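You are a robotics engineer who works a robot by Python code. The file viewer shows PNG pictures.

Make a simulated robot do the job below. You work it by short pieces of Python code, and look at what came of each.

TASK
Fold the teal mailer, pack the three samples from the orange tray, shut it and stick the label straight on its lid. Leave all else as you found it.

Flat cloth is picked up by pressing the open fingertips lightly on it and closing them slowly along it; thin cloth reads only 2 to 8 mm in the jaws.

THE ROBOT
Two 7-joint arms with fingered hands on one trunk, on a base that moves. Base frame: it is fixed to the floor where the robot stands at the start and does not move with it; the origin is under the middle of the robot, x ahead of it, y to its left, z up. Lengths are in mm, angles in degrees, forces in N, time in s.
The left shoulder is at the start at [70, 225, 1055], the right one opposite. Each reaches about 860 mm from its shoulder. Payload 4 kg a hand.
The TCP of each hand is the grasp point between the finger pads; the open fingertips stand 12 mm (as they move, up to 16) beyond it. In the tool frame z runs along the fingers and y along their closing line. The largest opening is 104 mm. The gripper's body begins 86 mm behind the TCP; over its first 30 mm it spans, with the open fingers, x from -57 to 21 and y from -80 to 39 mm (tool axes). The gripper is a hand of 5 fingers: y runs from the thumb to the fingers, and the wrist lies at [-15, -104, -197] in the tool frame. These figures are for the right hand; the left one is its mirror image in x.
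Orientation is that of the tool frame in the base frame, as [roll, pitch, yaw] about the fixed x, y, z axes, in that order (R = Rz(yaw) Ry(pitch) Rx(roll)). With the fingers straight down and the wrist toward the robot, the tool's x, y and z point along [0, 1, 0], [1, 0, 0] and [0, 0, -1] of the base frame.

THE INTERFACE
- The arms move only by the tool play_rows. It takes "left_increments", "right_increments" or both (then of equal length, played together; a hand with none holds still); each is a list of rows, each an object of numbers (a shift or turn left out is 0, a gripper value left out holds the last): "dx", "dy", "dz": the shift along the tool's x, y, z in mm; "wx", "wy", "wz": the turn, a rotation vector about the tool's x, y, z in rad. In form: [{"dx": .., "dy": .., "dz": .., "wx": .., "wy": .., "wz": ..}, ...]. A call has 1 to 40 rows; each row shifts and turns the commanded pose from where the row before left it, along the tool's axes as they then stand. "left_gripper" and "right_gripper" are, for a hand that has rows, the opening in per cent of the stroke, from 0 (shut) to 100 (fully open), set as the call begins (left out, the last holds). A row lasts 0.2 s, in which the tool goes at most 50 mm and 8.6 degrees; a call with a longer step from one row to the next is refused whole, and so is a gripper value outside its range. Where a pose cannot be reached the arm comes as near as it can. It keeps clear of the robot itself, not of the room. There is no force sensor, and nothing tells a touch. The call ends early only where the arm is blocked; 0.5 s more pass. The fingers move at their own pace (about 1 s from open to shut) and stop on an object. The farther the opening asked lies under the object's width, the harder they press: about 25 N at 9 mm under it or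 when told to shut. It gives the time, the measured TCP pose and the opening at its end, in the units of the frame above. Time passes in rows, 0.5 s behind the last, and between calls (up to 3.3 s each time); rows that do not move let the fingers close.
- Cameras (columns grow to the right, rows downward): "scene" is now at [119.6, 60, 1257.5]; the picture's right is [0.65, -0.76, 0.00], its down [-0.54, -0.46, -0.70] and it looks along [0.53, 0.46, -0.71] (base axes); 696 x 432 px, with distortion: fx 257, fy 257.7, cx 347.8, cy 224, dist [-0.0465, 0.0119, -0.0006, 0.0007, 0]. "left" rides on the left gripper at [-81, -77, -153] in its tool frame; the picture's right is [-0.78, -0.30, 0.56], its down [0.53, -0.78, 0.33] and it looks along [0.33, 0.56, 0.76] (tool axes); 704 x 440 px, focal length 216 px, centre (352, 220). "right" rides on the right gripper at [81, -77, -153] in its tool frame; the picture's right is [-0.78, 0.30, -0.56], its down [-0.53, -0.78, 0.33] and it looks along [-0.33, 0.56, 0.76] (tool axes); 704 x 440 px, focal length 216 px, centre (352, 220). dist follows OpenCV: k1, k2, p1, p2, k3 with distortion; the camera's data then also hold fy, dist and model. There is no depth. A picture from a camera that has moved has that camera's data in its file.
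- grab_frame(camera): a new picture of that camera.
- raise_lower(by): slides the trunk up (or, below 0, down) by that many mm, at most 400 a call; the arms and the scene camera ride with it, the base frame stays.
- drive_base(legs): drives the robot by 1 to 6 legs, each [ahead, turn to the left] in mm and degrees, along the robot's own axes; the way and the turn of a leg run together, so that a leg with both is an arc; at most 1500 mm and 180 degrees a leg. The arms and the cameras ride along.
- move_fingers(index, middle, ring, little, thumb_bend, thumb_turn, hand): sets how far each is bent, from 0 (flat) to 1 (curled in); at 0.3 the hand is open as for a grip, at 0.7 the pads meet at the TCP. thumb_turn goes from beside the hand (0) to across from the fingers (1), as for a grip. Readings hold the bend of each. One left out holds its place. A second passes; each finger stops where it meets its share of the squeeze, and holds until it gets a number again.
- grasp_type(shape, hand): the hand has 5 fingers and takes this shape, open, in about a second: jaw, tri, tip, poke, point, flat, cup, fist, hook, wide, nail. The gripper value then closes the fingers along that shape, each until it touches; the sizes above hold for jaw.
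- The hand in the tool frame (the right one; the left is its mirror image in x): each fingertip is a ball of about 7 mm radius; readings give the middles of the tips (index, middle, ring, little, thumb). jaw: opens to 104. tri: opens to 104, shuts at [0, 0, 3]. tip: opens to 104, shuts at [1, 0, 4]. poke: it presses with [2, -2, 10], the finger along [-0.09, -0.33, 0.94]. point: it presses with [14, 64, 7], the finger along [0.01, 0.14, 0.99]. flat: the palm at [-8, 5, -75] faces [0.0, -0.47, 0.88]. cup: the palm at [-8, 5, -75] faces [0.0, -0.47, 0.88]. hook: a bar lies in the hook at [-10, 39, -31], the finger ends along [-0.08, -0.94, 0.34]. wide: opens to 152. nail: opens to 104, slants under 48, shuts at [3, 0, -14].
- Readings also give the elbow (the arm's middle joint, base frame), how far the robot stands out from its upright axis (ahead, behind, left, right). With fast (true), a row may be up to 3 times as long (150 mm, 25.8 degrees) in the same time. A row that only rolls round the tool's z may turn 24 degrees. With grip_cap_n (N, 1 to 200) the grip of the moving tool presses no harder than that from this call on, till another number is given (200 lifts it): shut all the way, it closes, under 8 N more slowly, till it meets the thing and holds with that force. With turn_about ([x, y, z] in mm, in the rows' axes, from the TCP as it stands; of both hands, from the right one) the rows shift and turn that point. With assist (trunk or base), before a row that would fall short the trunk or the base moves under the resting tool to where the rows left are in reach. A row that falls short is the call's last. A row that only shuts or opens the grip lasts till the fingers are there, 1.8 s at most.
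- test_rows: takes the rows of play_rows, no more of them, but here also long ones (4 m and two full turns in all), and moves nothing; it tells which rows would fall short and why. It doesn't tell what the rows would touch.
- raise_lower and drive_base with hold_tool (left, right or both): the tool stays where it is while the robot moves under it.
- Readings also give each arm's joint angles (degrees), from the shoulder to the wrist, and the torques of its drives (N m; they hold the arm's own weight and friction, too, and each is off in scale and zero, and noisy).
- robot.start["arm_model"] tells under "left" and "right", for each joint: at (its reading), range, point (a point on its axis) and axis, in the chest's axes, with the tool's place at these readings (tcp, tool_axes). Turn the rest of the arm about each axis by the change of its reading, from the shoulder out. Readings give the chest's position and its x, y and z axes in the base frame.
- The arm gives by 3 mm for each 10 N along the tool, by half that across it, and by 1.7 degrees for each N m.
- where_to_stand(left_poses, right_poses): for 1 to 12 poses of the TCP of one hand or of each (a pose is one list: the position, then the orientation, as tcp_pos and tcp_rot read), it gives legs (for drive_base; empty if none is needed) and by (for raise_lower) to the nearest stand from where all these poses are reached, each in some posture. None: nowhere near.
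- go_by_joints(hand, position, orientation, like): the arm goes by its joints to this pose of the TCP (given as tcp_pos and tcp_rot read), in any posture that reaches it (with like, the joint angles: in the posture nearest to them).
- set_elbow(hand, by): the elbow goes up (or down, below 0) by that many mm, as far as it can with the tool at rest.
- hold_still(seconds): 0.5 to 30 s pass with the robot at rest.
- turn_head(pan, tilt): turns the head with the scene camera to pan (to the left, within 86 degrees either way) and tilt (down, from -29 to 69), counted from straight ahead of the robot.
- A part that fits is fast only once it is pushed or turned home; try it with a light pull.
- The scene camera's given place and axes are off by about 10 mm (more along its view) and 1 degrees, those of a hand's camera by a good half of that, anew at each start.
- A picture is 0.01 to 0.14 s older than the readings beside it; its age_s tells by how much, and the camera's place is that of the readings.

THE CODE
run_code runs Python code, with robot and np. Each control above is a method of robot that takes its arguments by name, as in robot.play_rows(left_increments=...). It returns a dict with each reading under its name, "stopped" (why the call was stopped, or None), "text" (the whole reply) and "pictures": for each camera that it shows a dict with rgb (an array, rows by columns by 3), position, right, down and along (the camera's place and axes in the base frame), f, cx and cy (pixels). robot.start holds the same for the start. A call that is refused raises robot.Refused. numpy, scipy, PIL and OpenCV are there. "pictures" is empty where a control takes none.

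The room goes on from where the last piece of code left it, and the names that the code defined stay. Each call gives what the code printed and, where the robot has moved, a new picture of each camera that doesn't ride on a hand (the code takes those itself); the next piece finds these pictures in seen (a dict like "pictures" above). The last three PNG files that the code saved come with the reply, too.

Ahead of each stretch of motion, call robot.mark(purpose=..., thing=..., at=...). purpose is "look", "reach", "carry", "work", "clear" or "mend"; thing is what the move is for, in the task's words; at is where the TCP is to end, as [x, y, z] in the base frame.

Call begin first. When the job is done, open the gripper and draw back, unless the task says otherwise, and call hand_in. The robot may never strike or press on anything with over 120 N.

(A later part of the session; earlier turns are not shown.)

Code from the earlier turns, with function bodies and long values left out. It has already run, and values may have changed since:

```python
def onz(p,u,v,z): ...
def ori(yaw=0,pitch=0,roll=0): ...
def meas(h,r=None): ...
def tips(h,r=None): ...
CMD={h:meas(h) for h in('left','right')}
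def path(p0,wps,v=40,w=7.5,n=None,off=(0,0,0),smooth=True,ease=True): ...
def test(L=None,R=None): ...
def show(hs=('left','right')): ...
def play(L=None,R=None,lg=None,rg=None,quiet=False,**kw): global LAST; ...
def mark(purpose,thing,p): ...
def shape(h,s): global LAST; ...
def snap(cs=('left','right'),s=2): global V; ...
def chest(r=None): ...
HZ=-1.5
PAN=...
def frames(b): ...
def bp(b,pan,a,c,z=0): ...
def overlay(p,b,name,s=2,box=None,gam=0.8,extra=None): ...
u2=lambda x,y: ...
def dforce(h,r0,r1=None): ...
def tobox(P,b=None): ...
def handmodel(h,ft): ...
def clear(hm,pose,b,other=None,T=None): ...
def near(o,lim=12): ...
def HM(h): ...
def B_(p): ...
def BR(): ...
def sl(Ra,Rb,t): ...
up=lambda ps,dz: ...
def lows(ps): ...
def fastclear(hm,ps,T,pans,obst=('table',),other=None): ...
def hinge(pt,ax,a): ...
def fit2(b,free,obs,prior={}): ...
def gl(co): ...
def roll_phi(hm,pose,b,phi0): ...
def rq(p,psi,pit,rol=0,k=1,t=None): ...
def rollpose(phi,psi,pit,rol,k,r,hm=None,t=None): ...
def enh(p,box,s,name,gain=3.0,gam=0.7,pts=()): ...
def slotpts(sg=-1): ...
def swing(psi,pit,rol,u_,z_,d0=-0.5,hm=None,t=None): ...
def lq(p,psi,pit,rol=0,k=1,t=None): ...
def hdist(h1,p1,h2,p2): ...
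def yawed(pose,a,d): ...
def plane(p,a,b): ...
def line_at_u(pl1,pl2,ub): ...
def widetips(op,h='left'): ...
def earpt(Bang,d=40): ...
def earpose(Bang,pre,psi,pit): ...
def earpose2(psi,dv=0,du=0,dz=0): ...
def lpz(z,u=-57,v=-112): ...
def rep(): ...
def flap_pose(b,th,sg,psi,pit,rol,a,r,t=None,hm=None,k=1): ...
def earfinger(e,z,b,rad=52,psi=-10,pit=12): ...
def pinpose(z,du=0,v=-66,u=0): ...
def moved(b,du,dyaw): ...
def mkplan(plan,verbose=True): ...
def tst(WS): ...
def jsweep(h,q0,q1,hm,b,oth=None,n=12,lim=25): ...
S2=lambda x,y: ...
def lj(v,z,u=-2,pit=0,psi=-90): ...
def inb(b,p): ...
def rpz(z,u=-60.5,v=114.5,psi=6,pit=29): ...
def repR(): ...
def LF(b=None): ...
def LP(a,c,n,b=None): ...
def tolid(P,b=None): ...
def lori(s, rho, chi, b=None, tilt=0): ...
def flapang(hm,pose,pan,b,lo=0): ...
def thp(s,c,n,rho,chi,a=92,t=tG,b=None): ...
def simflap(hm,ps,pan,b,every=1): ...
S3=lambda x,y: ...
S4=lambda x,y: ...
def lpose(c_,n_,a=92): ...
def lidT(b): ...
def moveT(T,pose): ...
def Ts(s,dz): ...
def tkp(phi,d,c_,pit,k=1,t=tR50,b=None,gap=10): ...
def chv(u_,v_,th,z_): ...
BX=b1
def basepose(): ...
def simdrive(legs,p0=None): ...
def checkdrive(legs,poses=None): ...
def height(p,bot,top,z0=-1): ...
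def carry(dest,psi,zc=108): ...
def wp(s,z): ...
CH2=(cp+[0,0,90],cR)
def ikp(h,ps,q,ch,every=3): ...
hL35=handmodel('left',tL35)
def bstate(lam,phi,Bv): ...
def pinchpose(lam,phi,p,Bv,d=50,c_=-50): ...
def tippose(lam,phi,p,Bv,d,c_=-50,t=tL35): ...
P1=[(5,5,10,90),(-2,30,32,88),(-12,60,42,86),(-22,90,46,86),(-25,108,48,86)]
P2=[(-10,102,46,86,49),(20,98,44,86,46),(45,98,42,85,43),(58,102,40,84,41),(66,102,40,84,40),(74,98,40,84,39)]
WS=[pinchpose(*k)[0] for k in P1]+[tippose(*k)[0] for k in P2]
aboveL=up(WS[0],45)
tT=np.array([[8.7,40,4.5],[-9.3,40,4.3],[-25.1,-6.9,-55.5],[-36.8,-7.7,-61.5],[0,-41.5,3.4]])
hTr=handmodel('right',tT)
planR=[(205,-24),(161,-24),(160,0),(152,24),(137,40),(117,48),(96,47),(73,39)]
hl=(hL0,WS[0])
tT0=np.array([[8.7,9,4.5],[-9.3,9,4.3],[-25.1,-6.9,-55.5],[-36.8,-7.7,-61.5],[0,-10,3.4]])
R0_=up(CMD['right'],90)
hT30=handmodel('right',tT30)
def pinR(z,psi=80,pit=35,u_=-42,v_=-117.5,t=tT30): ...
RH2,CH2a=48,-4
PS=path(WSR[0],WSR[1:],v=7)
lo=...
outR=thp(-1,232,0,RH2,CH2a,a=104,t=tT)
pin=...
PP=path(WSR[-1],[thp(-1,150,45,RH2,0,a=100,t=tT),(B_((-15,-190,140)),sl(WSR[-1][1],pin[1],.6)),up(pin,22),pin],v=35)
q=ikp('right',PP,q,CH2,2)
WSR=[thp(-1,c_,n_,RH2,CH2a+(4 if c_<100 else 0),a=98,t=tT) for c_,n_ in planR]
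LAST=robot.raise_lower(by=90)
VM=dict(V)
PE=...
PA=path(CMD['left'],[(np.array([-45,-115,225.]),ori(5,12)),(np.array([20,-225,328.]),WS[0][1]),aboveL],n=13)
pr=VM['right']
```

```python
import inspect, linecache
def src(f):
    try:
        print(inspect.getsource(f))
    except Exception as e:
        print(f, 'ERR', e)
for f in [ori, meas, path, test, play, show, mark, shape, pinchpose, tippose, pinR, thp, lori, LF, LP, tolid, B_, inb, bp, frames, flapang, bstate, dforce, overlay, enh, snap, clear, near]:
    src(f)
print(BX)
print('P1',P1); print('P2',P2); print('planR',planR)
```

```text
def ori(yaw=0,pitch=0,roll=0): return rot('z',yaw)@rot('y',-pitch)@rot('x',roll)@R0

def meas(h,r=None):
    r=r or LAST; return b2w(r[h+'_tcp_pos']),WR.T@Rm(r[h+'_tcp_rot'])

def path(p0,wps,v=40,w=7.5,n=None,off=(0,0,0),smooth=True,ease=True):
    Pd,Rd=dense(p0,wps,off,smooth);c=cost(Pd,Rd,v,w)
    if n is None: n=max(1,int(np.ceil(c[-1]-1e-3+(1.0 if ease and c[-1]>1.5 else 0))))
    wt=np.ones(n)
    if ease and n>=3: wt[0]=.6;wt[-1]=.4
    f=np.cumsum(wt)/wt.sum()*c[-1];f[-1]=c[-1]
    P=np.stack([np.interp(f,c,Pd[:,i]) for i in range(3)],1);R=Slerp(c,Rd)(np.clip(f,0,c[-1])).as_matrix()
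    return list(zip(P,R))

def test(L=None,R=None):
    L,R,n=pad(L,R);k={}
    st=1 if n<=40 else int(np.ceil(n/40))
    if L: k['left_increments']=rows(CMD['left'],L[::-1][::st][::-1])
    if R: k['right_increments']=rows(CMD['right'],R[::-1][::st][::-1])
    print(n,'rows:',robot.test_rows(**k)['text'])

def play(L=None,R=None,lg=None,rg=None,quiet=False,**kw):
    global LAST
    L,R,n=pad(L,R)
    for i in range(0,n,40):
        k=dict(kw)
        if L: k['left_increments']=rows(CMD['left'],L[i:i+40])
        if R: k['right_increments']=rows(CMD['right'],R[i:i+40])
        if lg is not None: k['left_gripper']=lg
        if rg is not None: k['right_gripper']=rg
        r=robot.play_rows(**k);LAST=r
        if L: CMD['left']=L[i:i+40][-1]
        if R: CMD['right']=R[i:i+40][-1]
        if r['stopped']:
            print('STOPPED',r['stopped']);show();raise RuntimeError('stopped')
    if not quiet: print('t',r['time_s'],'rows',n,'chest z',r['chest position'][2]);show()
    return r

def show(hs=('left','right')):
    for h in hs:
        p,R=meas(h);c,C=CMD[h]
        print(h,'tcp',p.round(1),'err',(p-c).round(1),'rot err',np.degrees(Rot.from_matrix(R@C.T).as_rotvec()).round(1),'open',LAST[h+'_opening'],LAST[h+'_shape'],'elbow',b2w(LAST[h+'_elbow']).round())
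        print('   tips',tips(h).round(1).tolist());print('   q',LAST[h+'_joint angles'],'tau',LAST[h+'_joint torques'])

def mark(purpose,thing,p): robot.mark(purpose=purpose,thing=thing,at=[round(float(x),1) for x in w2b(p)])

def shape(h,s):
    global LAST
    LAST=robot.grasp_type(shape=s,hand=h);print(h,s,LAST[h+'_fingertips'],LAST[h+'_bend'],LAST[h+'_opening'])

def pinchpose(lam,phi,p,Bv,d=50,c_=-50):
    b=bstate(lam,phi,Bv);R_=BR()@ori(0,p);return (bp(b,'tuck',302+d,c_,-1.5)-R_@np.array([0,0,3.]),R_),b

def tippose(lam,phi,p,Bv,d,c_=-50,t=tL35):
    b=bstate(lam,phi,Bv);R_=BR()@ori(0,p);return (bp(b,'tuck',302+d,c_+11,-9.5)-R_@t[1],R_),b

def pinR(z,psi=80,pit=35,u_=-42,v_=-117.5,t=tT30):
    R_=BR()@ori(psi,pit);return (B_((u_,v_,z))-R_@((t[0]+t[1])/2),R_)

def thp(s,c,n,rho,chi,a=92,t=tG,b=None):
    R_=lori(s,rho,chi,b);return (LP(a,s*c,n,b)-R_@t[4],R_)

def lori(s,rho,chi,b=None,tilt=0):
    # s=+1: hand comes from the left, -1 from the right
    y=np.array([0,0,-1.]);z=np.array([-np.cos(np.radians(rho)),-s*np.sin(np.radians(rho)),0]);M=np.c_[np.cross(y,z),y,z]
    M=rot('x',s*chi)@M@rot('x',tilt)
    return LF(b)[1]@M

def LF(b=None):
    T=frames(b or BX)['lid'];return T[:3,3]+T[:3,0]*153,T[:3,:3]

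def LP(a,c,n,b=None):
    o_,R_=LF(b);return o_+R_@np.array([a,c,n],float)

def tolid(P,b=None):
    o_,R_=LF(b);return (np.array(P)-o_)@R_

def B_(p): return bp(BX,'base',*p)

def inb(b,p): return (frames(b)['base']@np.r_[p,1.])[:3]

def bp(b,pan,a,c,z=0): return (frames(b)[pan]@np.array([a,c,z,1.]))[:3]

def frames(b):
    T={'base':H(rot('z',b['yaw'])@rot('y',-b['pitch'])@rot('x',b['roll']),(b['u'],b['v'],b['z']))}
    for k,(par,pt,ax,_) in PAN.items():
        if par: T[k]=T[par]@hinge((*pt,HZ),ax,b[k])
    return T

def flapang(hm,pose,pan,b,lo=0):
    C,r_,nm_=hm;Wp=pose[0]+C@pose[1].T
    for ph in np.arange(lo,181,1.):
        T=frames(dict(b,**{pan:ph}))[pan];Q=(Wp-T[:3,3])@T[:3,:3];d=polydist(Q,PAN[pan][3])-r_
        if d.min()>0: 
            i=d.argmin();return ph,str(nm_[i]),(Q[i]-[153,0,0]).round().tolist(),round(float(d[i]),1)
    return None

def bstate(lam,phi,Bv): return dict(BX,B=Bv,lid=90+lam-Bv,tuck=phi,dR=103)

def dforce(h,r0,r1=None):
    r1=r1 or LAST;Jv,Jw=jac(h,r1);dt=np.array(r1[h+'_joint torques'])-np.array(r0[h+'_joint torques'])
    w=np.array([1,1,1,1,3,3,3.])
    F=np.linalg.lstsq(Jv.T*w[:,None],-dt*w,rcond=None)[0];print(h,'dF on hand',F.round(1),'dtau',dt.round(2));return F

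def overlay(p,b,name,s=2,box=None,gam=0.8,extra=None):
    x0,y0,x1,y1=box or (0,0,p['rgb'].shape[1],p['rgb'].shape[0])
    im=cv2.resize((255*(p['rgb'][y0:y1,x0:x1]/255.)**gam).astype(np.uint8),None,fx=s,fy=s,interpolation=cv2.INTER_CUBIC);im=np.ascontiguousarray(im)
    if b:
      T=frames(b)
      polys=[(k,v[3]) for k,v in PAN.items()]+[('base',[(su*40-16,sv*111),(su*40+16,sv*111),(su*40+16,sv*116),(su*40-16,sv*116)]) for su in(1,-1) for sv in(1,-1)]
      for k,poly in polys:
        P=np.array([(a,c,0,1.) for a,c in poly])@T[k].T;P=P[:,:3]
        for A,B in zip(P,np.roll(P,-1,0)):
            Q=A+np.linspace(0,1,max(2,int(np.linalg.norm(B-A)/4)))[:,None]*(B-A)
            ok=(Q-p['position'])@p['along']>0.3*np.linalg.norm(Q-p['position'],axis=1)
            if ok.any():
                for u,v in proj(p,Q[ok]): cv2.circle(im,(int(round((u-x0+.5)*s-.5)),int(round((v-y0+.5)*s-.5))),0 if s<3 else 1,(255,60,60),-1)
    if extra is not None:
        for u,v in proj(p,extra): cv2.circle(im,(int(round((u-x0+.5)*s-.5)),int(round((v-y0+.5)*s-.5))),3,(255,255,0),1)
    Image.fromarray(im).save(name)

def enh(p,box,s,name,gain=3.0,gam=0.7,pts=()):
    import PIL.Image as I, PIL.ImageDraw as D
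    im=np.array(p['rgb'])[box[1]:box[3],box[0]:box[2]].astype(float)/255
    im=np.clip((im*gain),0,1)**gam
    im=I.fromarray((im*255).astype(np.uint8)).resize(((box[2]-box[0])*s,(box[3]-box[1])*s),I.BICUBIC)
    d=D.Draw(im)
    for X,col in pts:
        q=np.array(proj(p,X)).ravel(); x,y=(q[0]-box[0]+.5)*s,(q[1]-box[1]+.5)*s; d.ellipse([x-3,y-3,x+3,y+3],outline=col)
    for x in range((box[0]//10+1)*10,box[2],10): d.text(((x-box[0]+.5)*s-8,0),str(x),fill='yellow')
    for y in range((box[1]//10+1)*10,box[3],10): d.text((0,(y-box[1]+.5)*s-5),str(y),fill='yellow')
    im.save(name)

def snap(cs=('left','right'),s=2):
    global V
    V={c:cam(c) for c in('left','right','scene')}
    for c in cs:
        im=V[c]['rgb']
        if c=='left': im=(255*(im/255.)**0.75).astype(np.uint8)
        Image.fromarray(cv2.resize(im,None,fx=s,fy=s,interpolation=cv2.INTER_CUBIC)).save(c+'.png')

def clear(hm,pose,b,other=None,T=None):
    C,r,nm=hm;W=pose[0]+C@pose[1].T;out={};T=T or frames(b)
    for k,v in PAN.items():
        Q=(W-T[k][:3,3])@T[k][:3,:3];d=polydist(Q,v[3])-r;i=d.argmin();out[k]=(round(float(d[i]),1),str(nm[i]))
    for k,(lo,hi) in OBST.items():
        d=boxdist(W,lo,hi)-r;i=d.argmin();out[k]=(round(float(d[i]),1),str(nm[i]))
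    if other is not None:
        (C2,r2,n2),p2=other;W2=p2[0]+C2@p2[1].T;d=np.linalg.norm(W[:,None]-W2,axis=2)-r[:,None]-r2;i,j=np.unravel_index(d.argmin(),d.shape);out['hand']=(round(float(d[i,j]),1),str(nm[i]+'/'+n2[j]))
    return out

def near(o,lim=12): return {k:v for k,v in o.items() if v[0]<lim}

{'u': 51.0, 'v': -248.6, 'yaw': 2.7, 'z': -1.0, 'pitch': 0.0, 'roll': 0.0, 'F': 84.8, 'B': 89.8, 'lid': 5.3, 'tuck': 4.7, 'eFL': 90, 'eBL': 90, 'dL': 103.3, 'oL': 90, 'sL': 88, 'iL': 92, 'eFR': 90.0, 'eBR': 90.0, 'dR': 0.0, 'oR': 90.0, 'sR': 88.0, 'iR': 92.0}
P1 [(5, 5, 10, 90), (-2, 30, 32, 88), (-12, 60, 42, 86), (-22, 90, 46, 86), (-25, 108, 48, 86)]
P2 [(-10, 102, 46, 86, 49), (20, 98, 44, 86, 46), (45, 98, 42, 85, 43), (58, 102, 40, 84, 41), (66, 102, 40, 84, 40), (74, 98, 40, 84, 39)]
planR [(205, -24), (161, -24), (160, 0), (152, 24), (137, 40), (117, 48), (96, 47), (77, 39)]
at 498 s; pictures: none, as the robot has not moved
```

```python
for k,v in PAN.items(): print(k,v)
print('HZ',HZ)
for p,R_ in WS: print('WS',p.round(1))
for p,R_ in WSR: print('WSR',p.round(1), tolid(p+R_@tT[4]).round(1))
show()
snap([])
overlay(V['scene'],BX,'s.png',4,(130,120,400,360))
overlay(V['left'],BX,'l.png',2)
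overlay(V['right'],BX,'r.png',2)
```

```text
base (None, None, None, [(-76.5, -120), (-76.5, 120), (76.5, 120), (76.5, -120)])
F ('base', (-76.5, 0), (0, 1, 0), [(-76.5, -117), (-152, -117), (-152, -11), (-142, 0), (-152, 11), (-152, 117), (-76.5, 117)])
B ('base', (76.5, 0), (0, -1, 0), [(76.5, -117), (153, -117), (153, 117), (76.5, 117)])
lid ('B', (153, 0), (0, -1, 0), [(153, -109), (302, -109), (302, 109), (153, 109)])
tuck ('lid', (302, 0), (0, -1, 0), [(302, -104), (358, -104), (372, -90), (372, 90), (358, 104), (302, 104)])
eFL ('F', (0, 117), (1, 0, 0), [(-80, 117), (-80, 188), (-134, 188), (-147, 166), (-150, 117)])
eBL ('B', (0, 117), (1, 0, 0), [(80, 117), (80, 188), (134, 188), (147, 166), (150, 117)])
dL ('lid', (0, 109), (1, 0, 0), [(156, 109), (163, 130), (185, 155), (218, 176), (271, 176), (295, 109)])
oL ('base', (0, 120), (1, 0, 0), [(-77, 120), (-77, 197), (77, 197), (77, 120)])
sL ('oL', (0, 197), (1, 0, 0), [(-73, 197), (-73, 204), (73, 204), (73, 197)])
iL ('sL', (0, 204), (1, 0, 0), [(-73, 204), (-70, 278), (70, 278), (73, 204)])
eFR ('F', (0, -117), (-1, 0, 0), [(-80, -117), (-80, -188), (-134, -188), (-147, -166), (-150, -117)])
eBR ('B', (0, -117), (-1, 0, 0), [(80, -117), (80, -188), (134, -188), (147, -166), (150, -117)])
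dR ('lid', (0, -109), (-1, 0, 0), [(156, -109), (163, -130), (185, -155), (218, -176), (271, -176), (295, -109)])
oR ('base', (0, -120), (-1, 0, 0), [(-77, -120), (-77, -197), (77, -197), (77, -120)])
sR ('oR', (0, -197), (-1, 0, 0), [(-73, -197), (-73, -204), (73, -204), (73, -197)])
iR ('sR', (0, -204), (-1, 0, 0), [(-73, -204), (-70, -278), (70, -278), (73, -204)])
HZ -1.5
WS [ 107.6 -296.   274.6]
WS [ 112.6 -295.8  269.6]
WS [ 126.9 -295.1  255.2]
WS [ 142.4 -294.3  232.8]
WS [ 146.2 -294.2  217. ]
WS [  91.3 -296.8  211.4]
WS [  18.9 -300.2  184.5]
WS [ -22.6 -302.1  135.5]
WS [ -32.  -302.6  103.5]
WS [ -36.3 -302.8   83.5]
WS [ -40.6 -303.    63.9]
WSR [ 192.2 -446.8  179.6] [  98. -205.  -24.]
WSR [ 190.1 -402.8  179.6] [  98. -161.  -24.]
WSR [ 166.2 -403.   177.4] [  98. -160.    0.]
WSR [ 141.9 -396.1  175.3] [  98. -152.   24.]
WSR [ 125.3 -381.9  173.9] [  98. -137.   40.]
WSR [ 116.4 -362.3  173.2] [  98. -117.   48.]
WSR [ 116.5 -344.1  173.3] [ 98. -96.  47.]
WSR [ 123.5 -324.8  174. ] [ 98. -77.  39.]
left tcp [ 108.  -295.7  321.2] err [0.3 0.3 1.6] rot err [0.1 0.2 0.3] open 46.4 jaw elbow [-175.  -91.  306.]
   tips [[138.4, -300.4, 322.9], [137.2, -283.1, 321.7], [137.0, -266.8, 326.4], [135.1, -250.9, 338.7], [77.7, -297.5, 313.4]]
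   q [51.7, 28.1, -40.5, 121.2, 30.6, -98.9, 42.9] tau [15.21, 1.9, 4.34, 1.61, -0.76, 1.05, 0.03]
right tcp [ 190.9 -447.7  179.7] err [-1.3 -0.9  0.1] rot err [-0.1 -0.1  0.1] open 66.6 tri elbow [ -18. -897.  357.]
   tips [[229.9, -434.5, 186.8], [232.0, -446.1, 173.8], [189.6, -505.7, 197.4], [190.3, -518.2, 194.3], [150.4, -449.9, 174.0]]
   q [57.7, 46.7, -81.9, 103.8, 20.1, -28.2, 109.4] tau [12.89, 3.36, 6.74, 2.29, -0.59, 0.77, 0.04]
at 498 s; pictures: s.png, l.png, r.png
```

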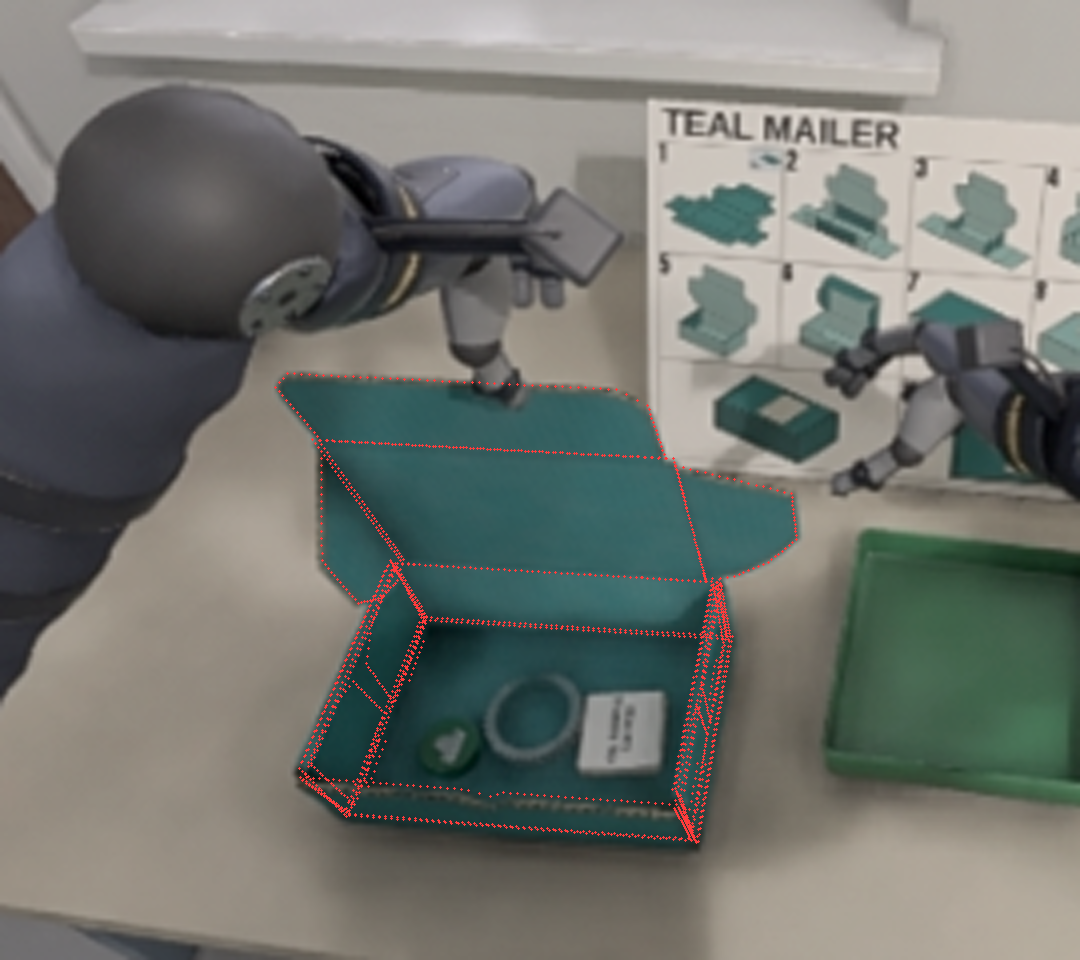

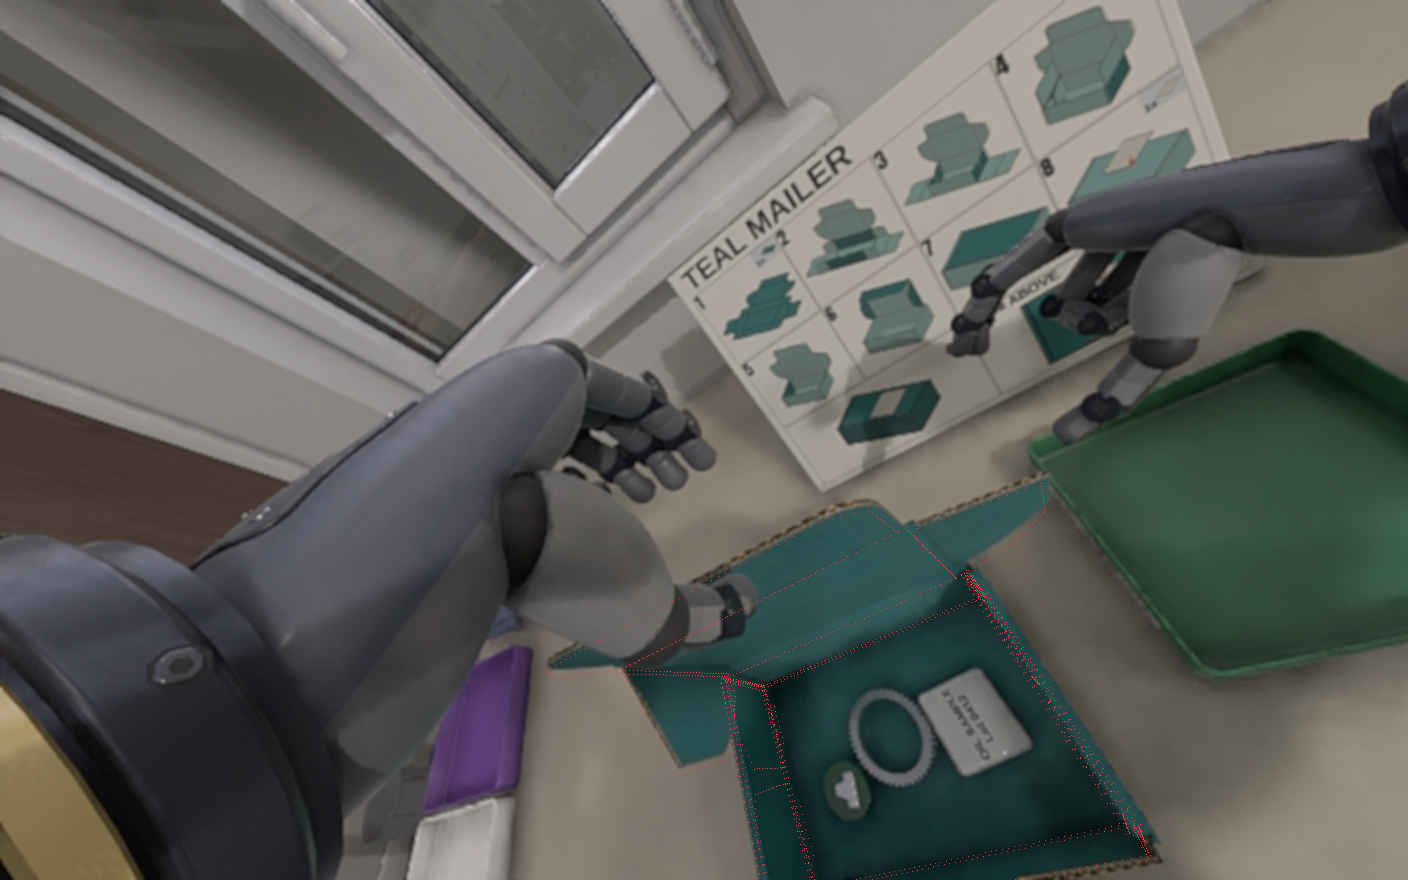

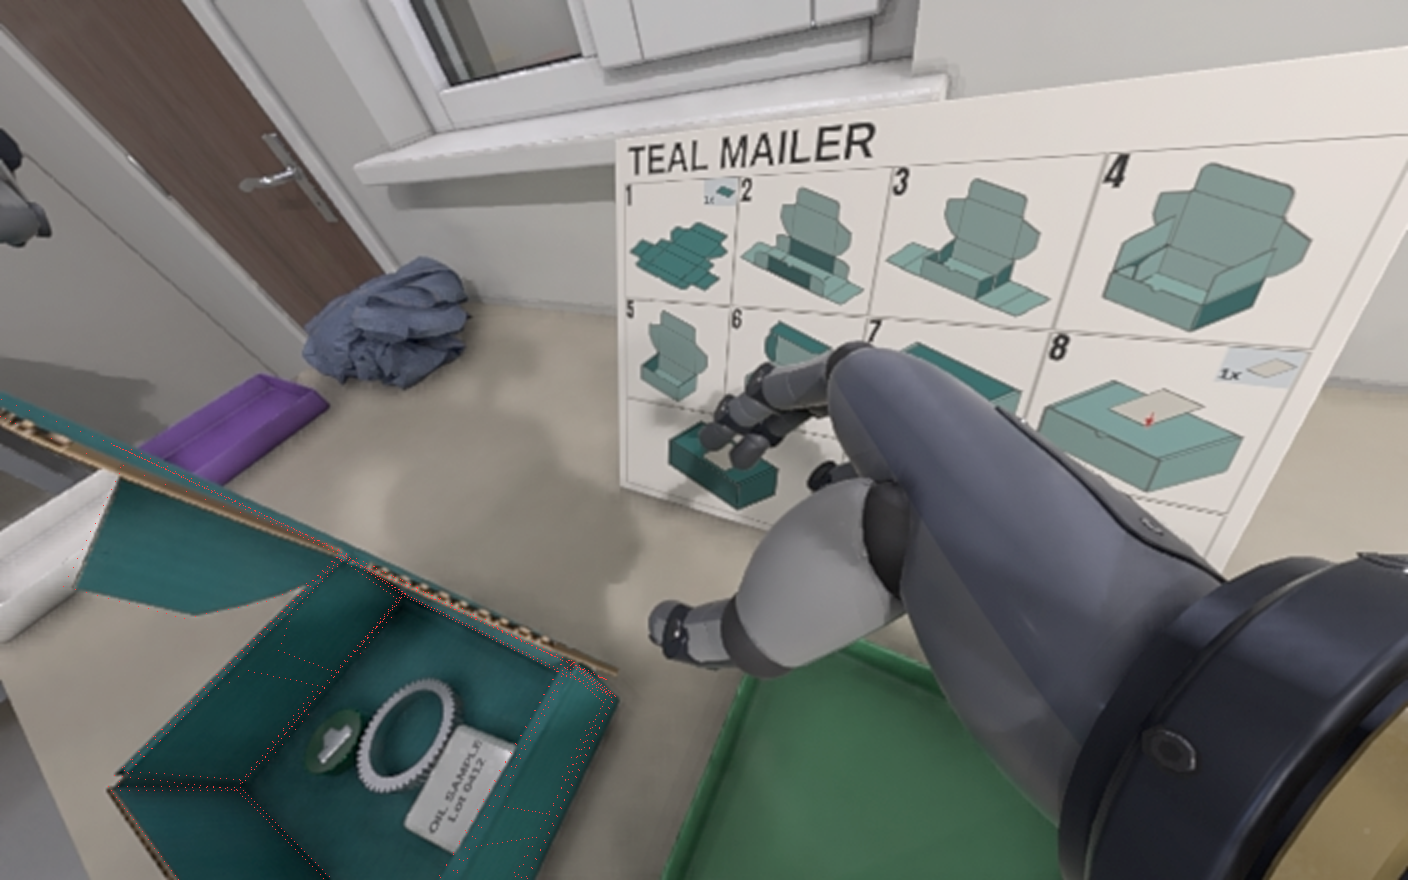

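```python
mark('reach','teal mailer: hold the lid by its tuck flap',WS[0][0])
play(L=path(CMD['left'],[WS[0]],v=22),R=path(CMD['right'],[WSR[1]],n=3),quiet=True)
rL1=LAST
play(L=[CMD['left']],lg=0,grip_cap_n=16,quiet=True)
print(LAST['time_s'],LAST['left_opening'],LAST['left_bend'],[tolid(t).round(1) for t in tips('left')],[tolid(t).round(1) for t in tips('right')])
dforce('left',rL1)
snap([]);overlay(V['left'],BX,'l.png',2);overlay(V['right'],BX,'r.png',2);overlay(V['scene'],BX,'scene.png',4,(130,120,400,360))
```

```text
501.9 0.2 [0.71, 0.71, 0.71, 0.72, 0.69, 1.0] [array([199.5, -57.4,  -2.2]), array([198.5, -40. ,  -0.9]), array([202.5, -24. ,  -1.7]), array([214.4,  -7.9,   0.7]), array([198.1, -51.4,  11. ])] [array([ 102.1, -149.8, -105.4]), array([  89. , -161.6, -105.7]), array([ 116.7, -219.1,  -63. ]), array([ 113.5, -231.7,  -62.8]), array([  96.7, -161.5,  -24.4])]
left dF on hand [-0.   1.2 -0.5] dtau [ 0.17 -1.07 -0.03  0.31  0.1   0.15  0.11]
at 502 s; pictures: scene, l.png, r.png, scene.png
```

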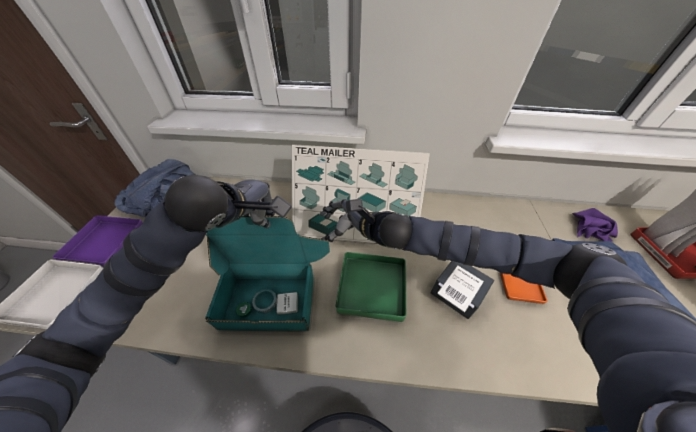

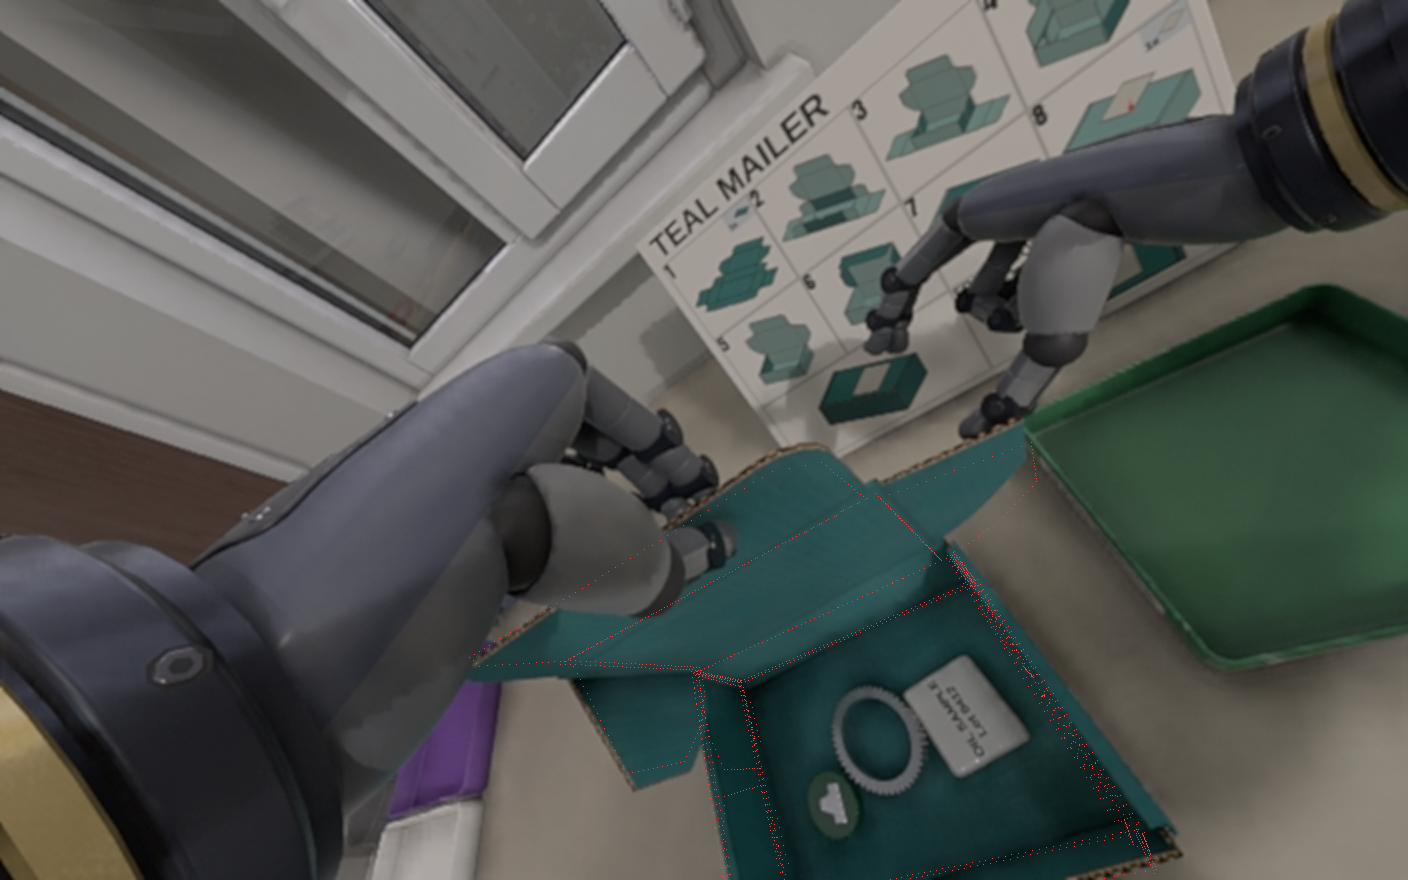

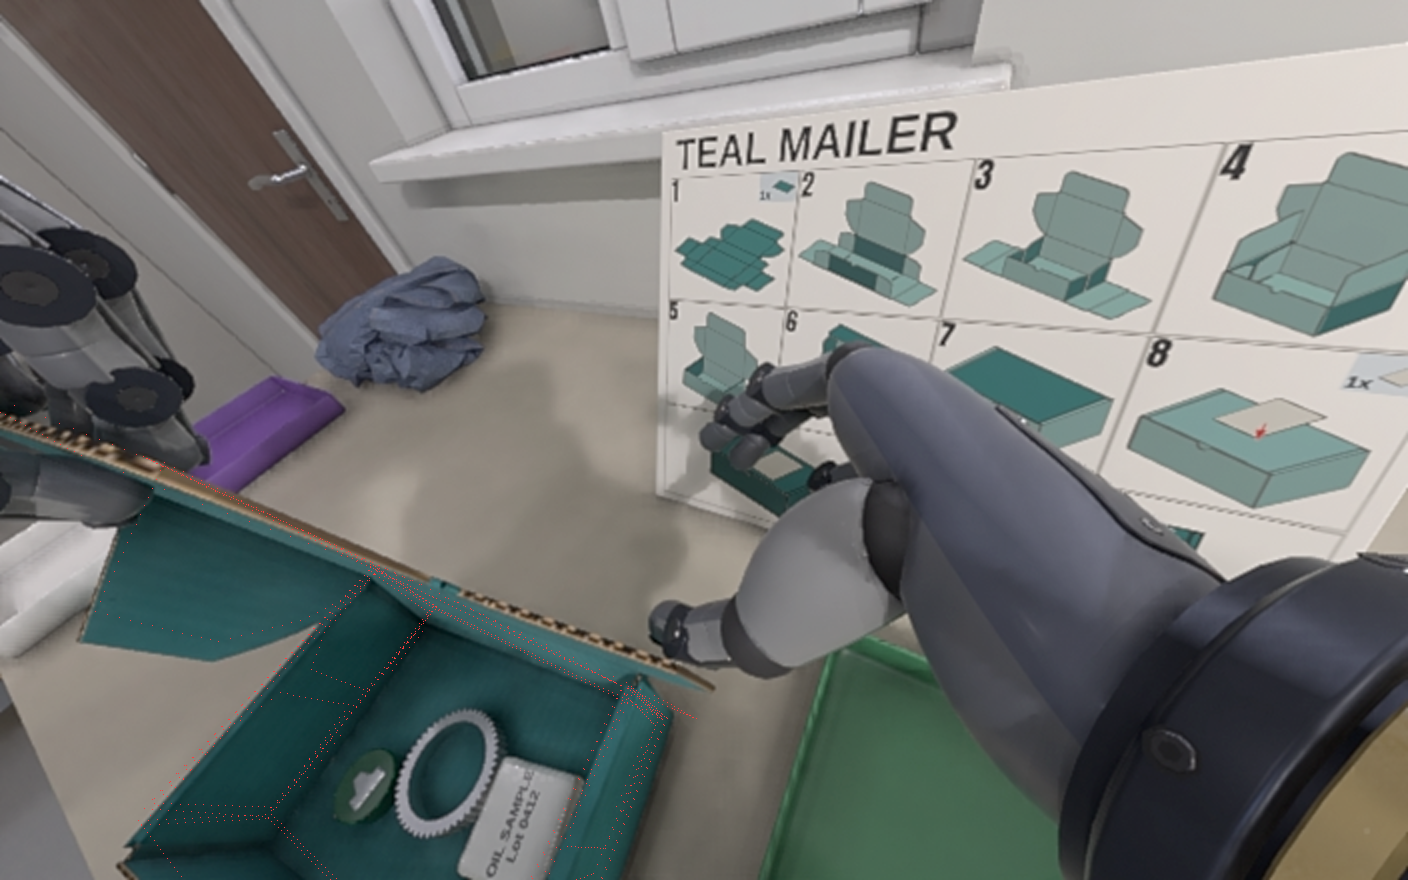

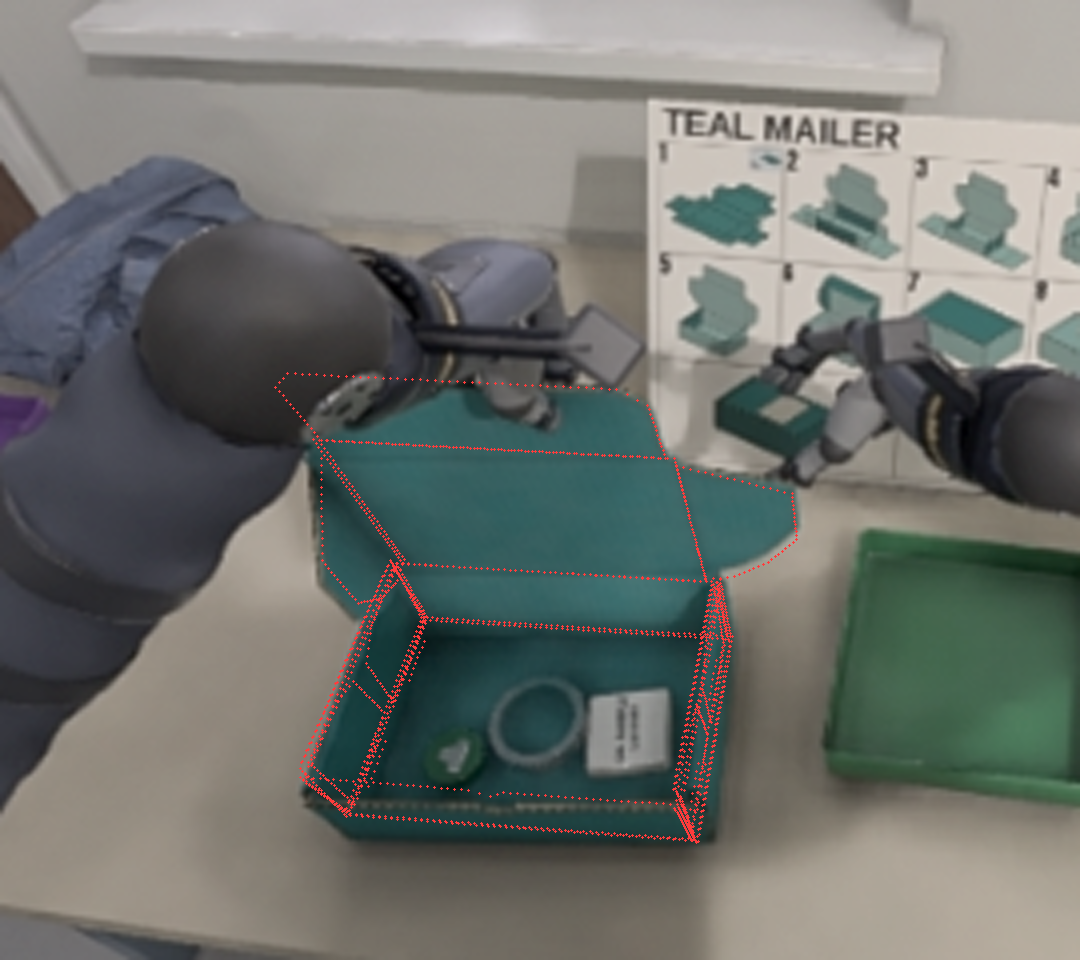

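```python
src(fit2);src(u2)
enh(V['scene'],(190,240,330,345),8,'a.png',2.2)
enh(V['right'],(20,190,380,440),4,'b.png',1.6)
```

```text
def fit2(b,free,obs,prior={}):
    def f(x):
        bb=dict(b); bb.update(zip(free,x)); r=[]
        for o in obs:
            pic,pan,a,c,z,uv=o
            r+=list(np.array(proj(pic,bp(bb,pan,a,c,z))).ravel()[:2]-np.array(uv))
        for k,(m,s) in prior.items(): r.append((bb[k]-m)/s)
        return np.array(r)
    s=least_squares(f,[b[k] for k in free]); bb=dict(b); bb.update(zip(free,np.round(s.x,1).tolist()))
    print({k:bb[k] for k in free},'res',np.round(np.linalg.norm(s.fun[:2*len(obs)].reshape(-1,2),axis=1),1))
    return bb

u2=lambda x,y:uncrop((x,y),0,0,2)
at 502 s; pictures: a.png, b.png
```

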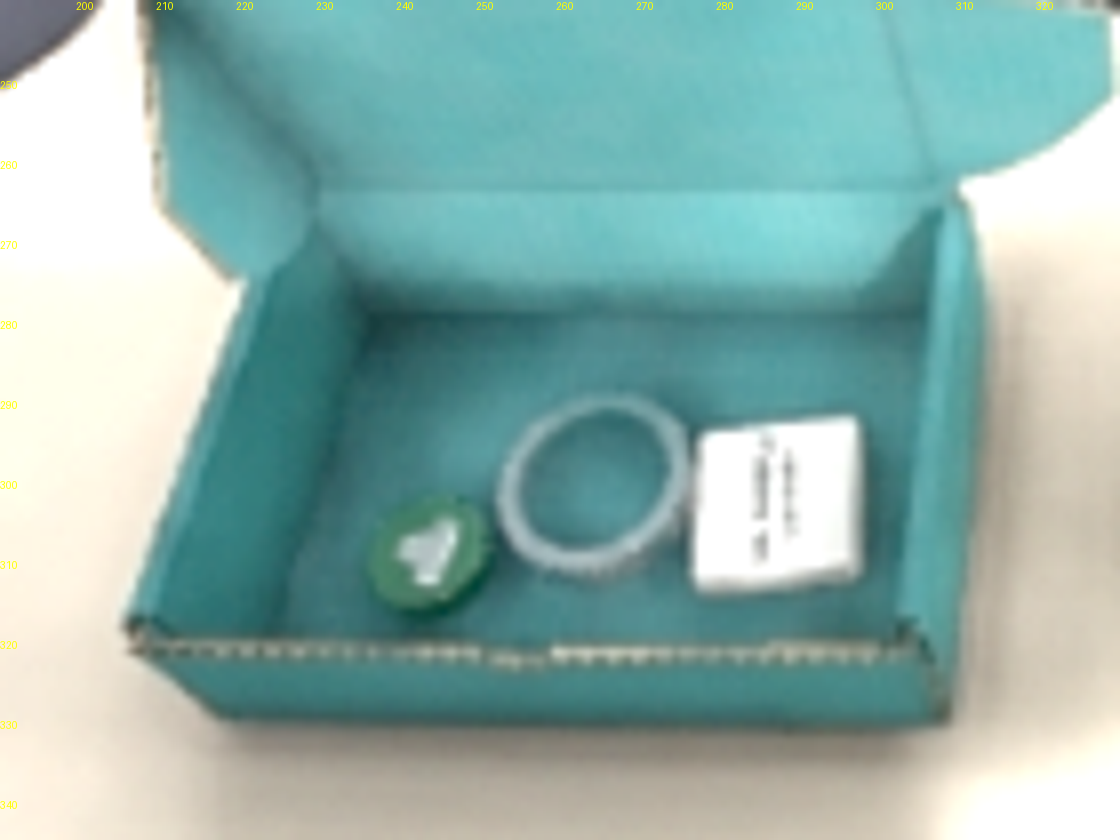

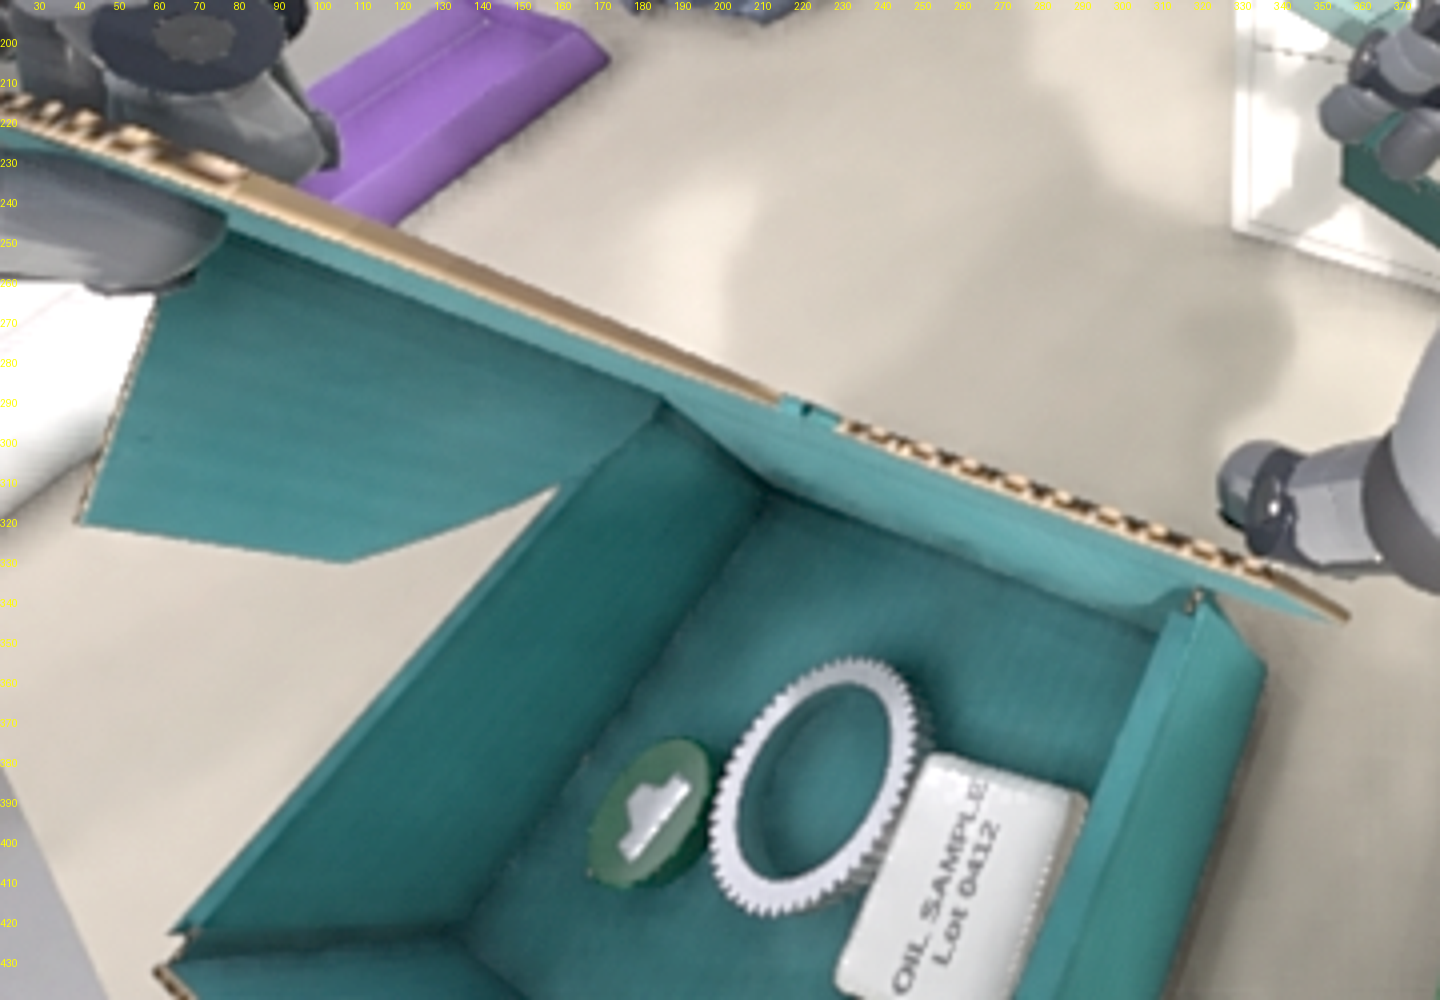

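```python
pr,pl_,sc=V['right'],V['left'],V['scene']
obs=[(pr,'dL',271,176,-1.5,(39.5,319.5)),(pr,'dL',218,176,-1.5,(106,330)),(pr,'lid',302,-109,-1.5,(221,291.5)),(pr,'dR',271,-176,-1.5,(338,334)),(pr,'dR',218,-176,-1.5,(356.5,343.5)),
(pr,'F',-152,117,-1.5,(59,432)),(pr,'oL',-77,197,-1.5,(63,422)),(pr,'base',77,-121,-1.5,(336,357)),(pr,'base',76,111,0,(211,310.5)),(pr,'lid',153,109,0,(185.5,289)),
(sc,'F',-152,117,-1.5,(205.3+.75,320.5)),(sc,'F',-152,-117,-1.5,(304+.75,321.3)),(sc,'base',-78,120,-2,(217+.75,329.3)),(sc,'base',-78,-120,-2,(308+.75,329.5)),(sc,'lid',153,109,0,(229.3+.75,263)),(sc,'lid',153,-109,0,(306.3+.75,262.8)),(sc,'base',76,111,0,(235.5+.75,278.3))]
b1=fit2(BX,['u','v','yaw','B','lid','dL','F','dR'],obs)
b2=fit2(BX,['u','v','z','pitch','roll','yaw','B','lid','dL','F','dR'],obs)
for b_ in(b1,b2): print([tolid(t,b_).round(1) for t in tips('left')],tolid(tips('right')[4],b_).round(1))
```

```text
{'u': 46.7, 'v': -255.6, 'yaw': 6.4, 'B': 85.5, 'lid': 12.2, 'dL': 102.4, 'F': 84.5, 'dR': -0.7} res [0.4 0.3 0.7 1.7 1.3 0.6 0.8 0.2 4.1 1.4 1.3 1.2 0.6 0.2 0.7 0.2 1.1]
{'u': 47.2, 'v': -254.5, 'z': -1.1, 'pitch': 1.1, 'roll': 0.5, 'yaw': 6.3, 'B': 85.2, 'lid': 11.4, 'dL': 105.6, 'F': 84.8, 'dR': -1.0} res [0.1 0.1 1.  0.9 1.1 0.2 1.4 0.7 3.1 0.1 1.1 1.  0.6 0.5 1.1 0.2 1.3]
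[array([200.1, -54.7,  -6.8]), array([199. , -37.2,  -6.6]), array([202.8, -21.3,  -8.5]), array([214.7,  -5. ,  -7.8]), array([199.2, -47.8,   6. ])] [  97.3 -160.6  -17.6]
[array([199. , -53.2,  -7.2]), array([197.8, -35.8,  -7. ]), array([201.5, -19.8,  -8.8]), array([213.2,  -3.4,  -8. ]), array([198.1, -46.4,   5.7])] [  97.2 -160.   -18.3]
at 502 s; pictures: none, as the robot has not moved
```

```python
BX=dict(b1);BX.update(u=47.,v=-255.,dR=0.,tuck=2.)
WSR=[thp(-1,c_,n_,RH2,CH2a+(4 if c_<100 else 0),a=98,t=tT) for c_,n_ in planR]
PS=path(CMD['right'],WSR[2:],v=7);lo=0;hl=(HM('left'),meas('left'))
for i,g in enumerate(PS):
    fa=flapang(hTr,g,'dR',BX,lo);lo=fa[0]
    if i%4==0 or i==len(PS)-1: print(i,fa,{k:v for k,v in near(clear(hTr,g,dict(BX,dR=lo),hl),30).items() if k!='dR'})
rL1=LAST;rR1=LAST
mark('work','teal mailer: fold the right dust flap in',WSR[-1][0])
play(L=path(CMD['left'],[up(CMD['left'],-4)],n=2),R=path(CMD['right'],[thp(-1,160,-12,RH2,CH2a,a=98,t=tT)],n=2),quiet=True)
dforce('left',rL1);rR1=LAST
play(R=path(CMD['right'],WSR[2:4],v=12),quiet=True)
print([tolid(t).round(1) for t in tips('left')],tolid(tips('right')[4]).round(1));dforce('left',rL1);dforce('right',rR1)
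snap([]);overlay(V['right'],dict(BX,dR=42),'r.png',2);overlay(V['scene'],dict(BX,dR=42),'scene.png',4,(130,120,400,360))
```

```text
0 (np.float64(3.0), 'thumb2', [114.0, -177.0, -12.0], 0.3) {}
4 (np.float64(29.0), 'thumbT', [98.0, -158.0, -11.0], 0.0) {}
8 (np.float64(61.0), 'thumbT', [98.0, -158.0, -11.0], 0.1) {}
12 (np.float64(93.0), 'thumbT', [98.0, -158.0, -11.0], 0.1) {'lid': (22.9, 'indexT')}
16 (np.float64(128.0), 'thumbT', [98.0, -159.0, -11.0], 0.4) {'lid': (14.1, 'ring2')}
18 (np.float64(139.0), 'thumbT', [98.0, -160.0, -11.0], 0.6) {'lid': (6.1, 'ring2'), 'tuck': (28.1, 'palm')}
left dF on hand [ 1.2 -0.8  3.2] dtau [-1.58  0.42 -1.07 -0.77  0.26 -0.66 -0.04]
[array([199.8, -55.3,  -6.2]), array([198.7, -37.8,  -6.1]), array([203. , -21.9,  -6.8]), array([214.9,  -5.9,  -7.3]), array([198.9, -48.3,   6.7])] [  97.4 -153.5   24.2]
left dF on hand [-1.2 -0.3  3.7] dtau [-1.53  0.38 -1.02 -0.94  0.08 -0.28 -0.04]
right dF on hand [ 5.1  2.9 -0.6] dtau [-1.15 -0.33 -1.4   1.81  0.43  0.18 -0.03]
at 505 s; pictures: scene, r.png, scene.png
```

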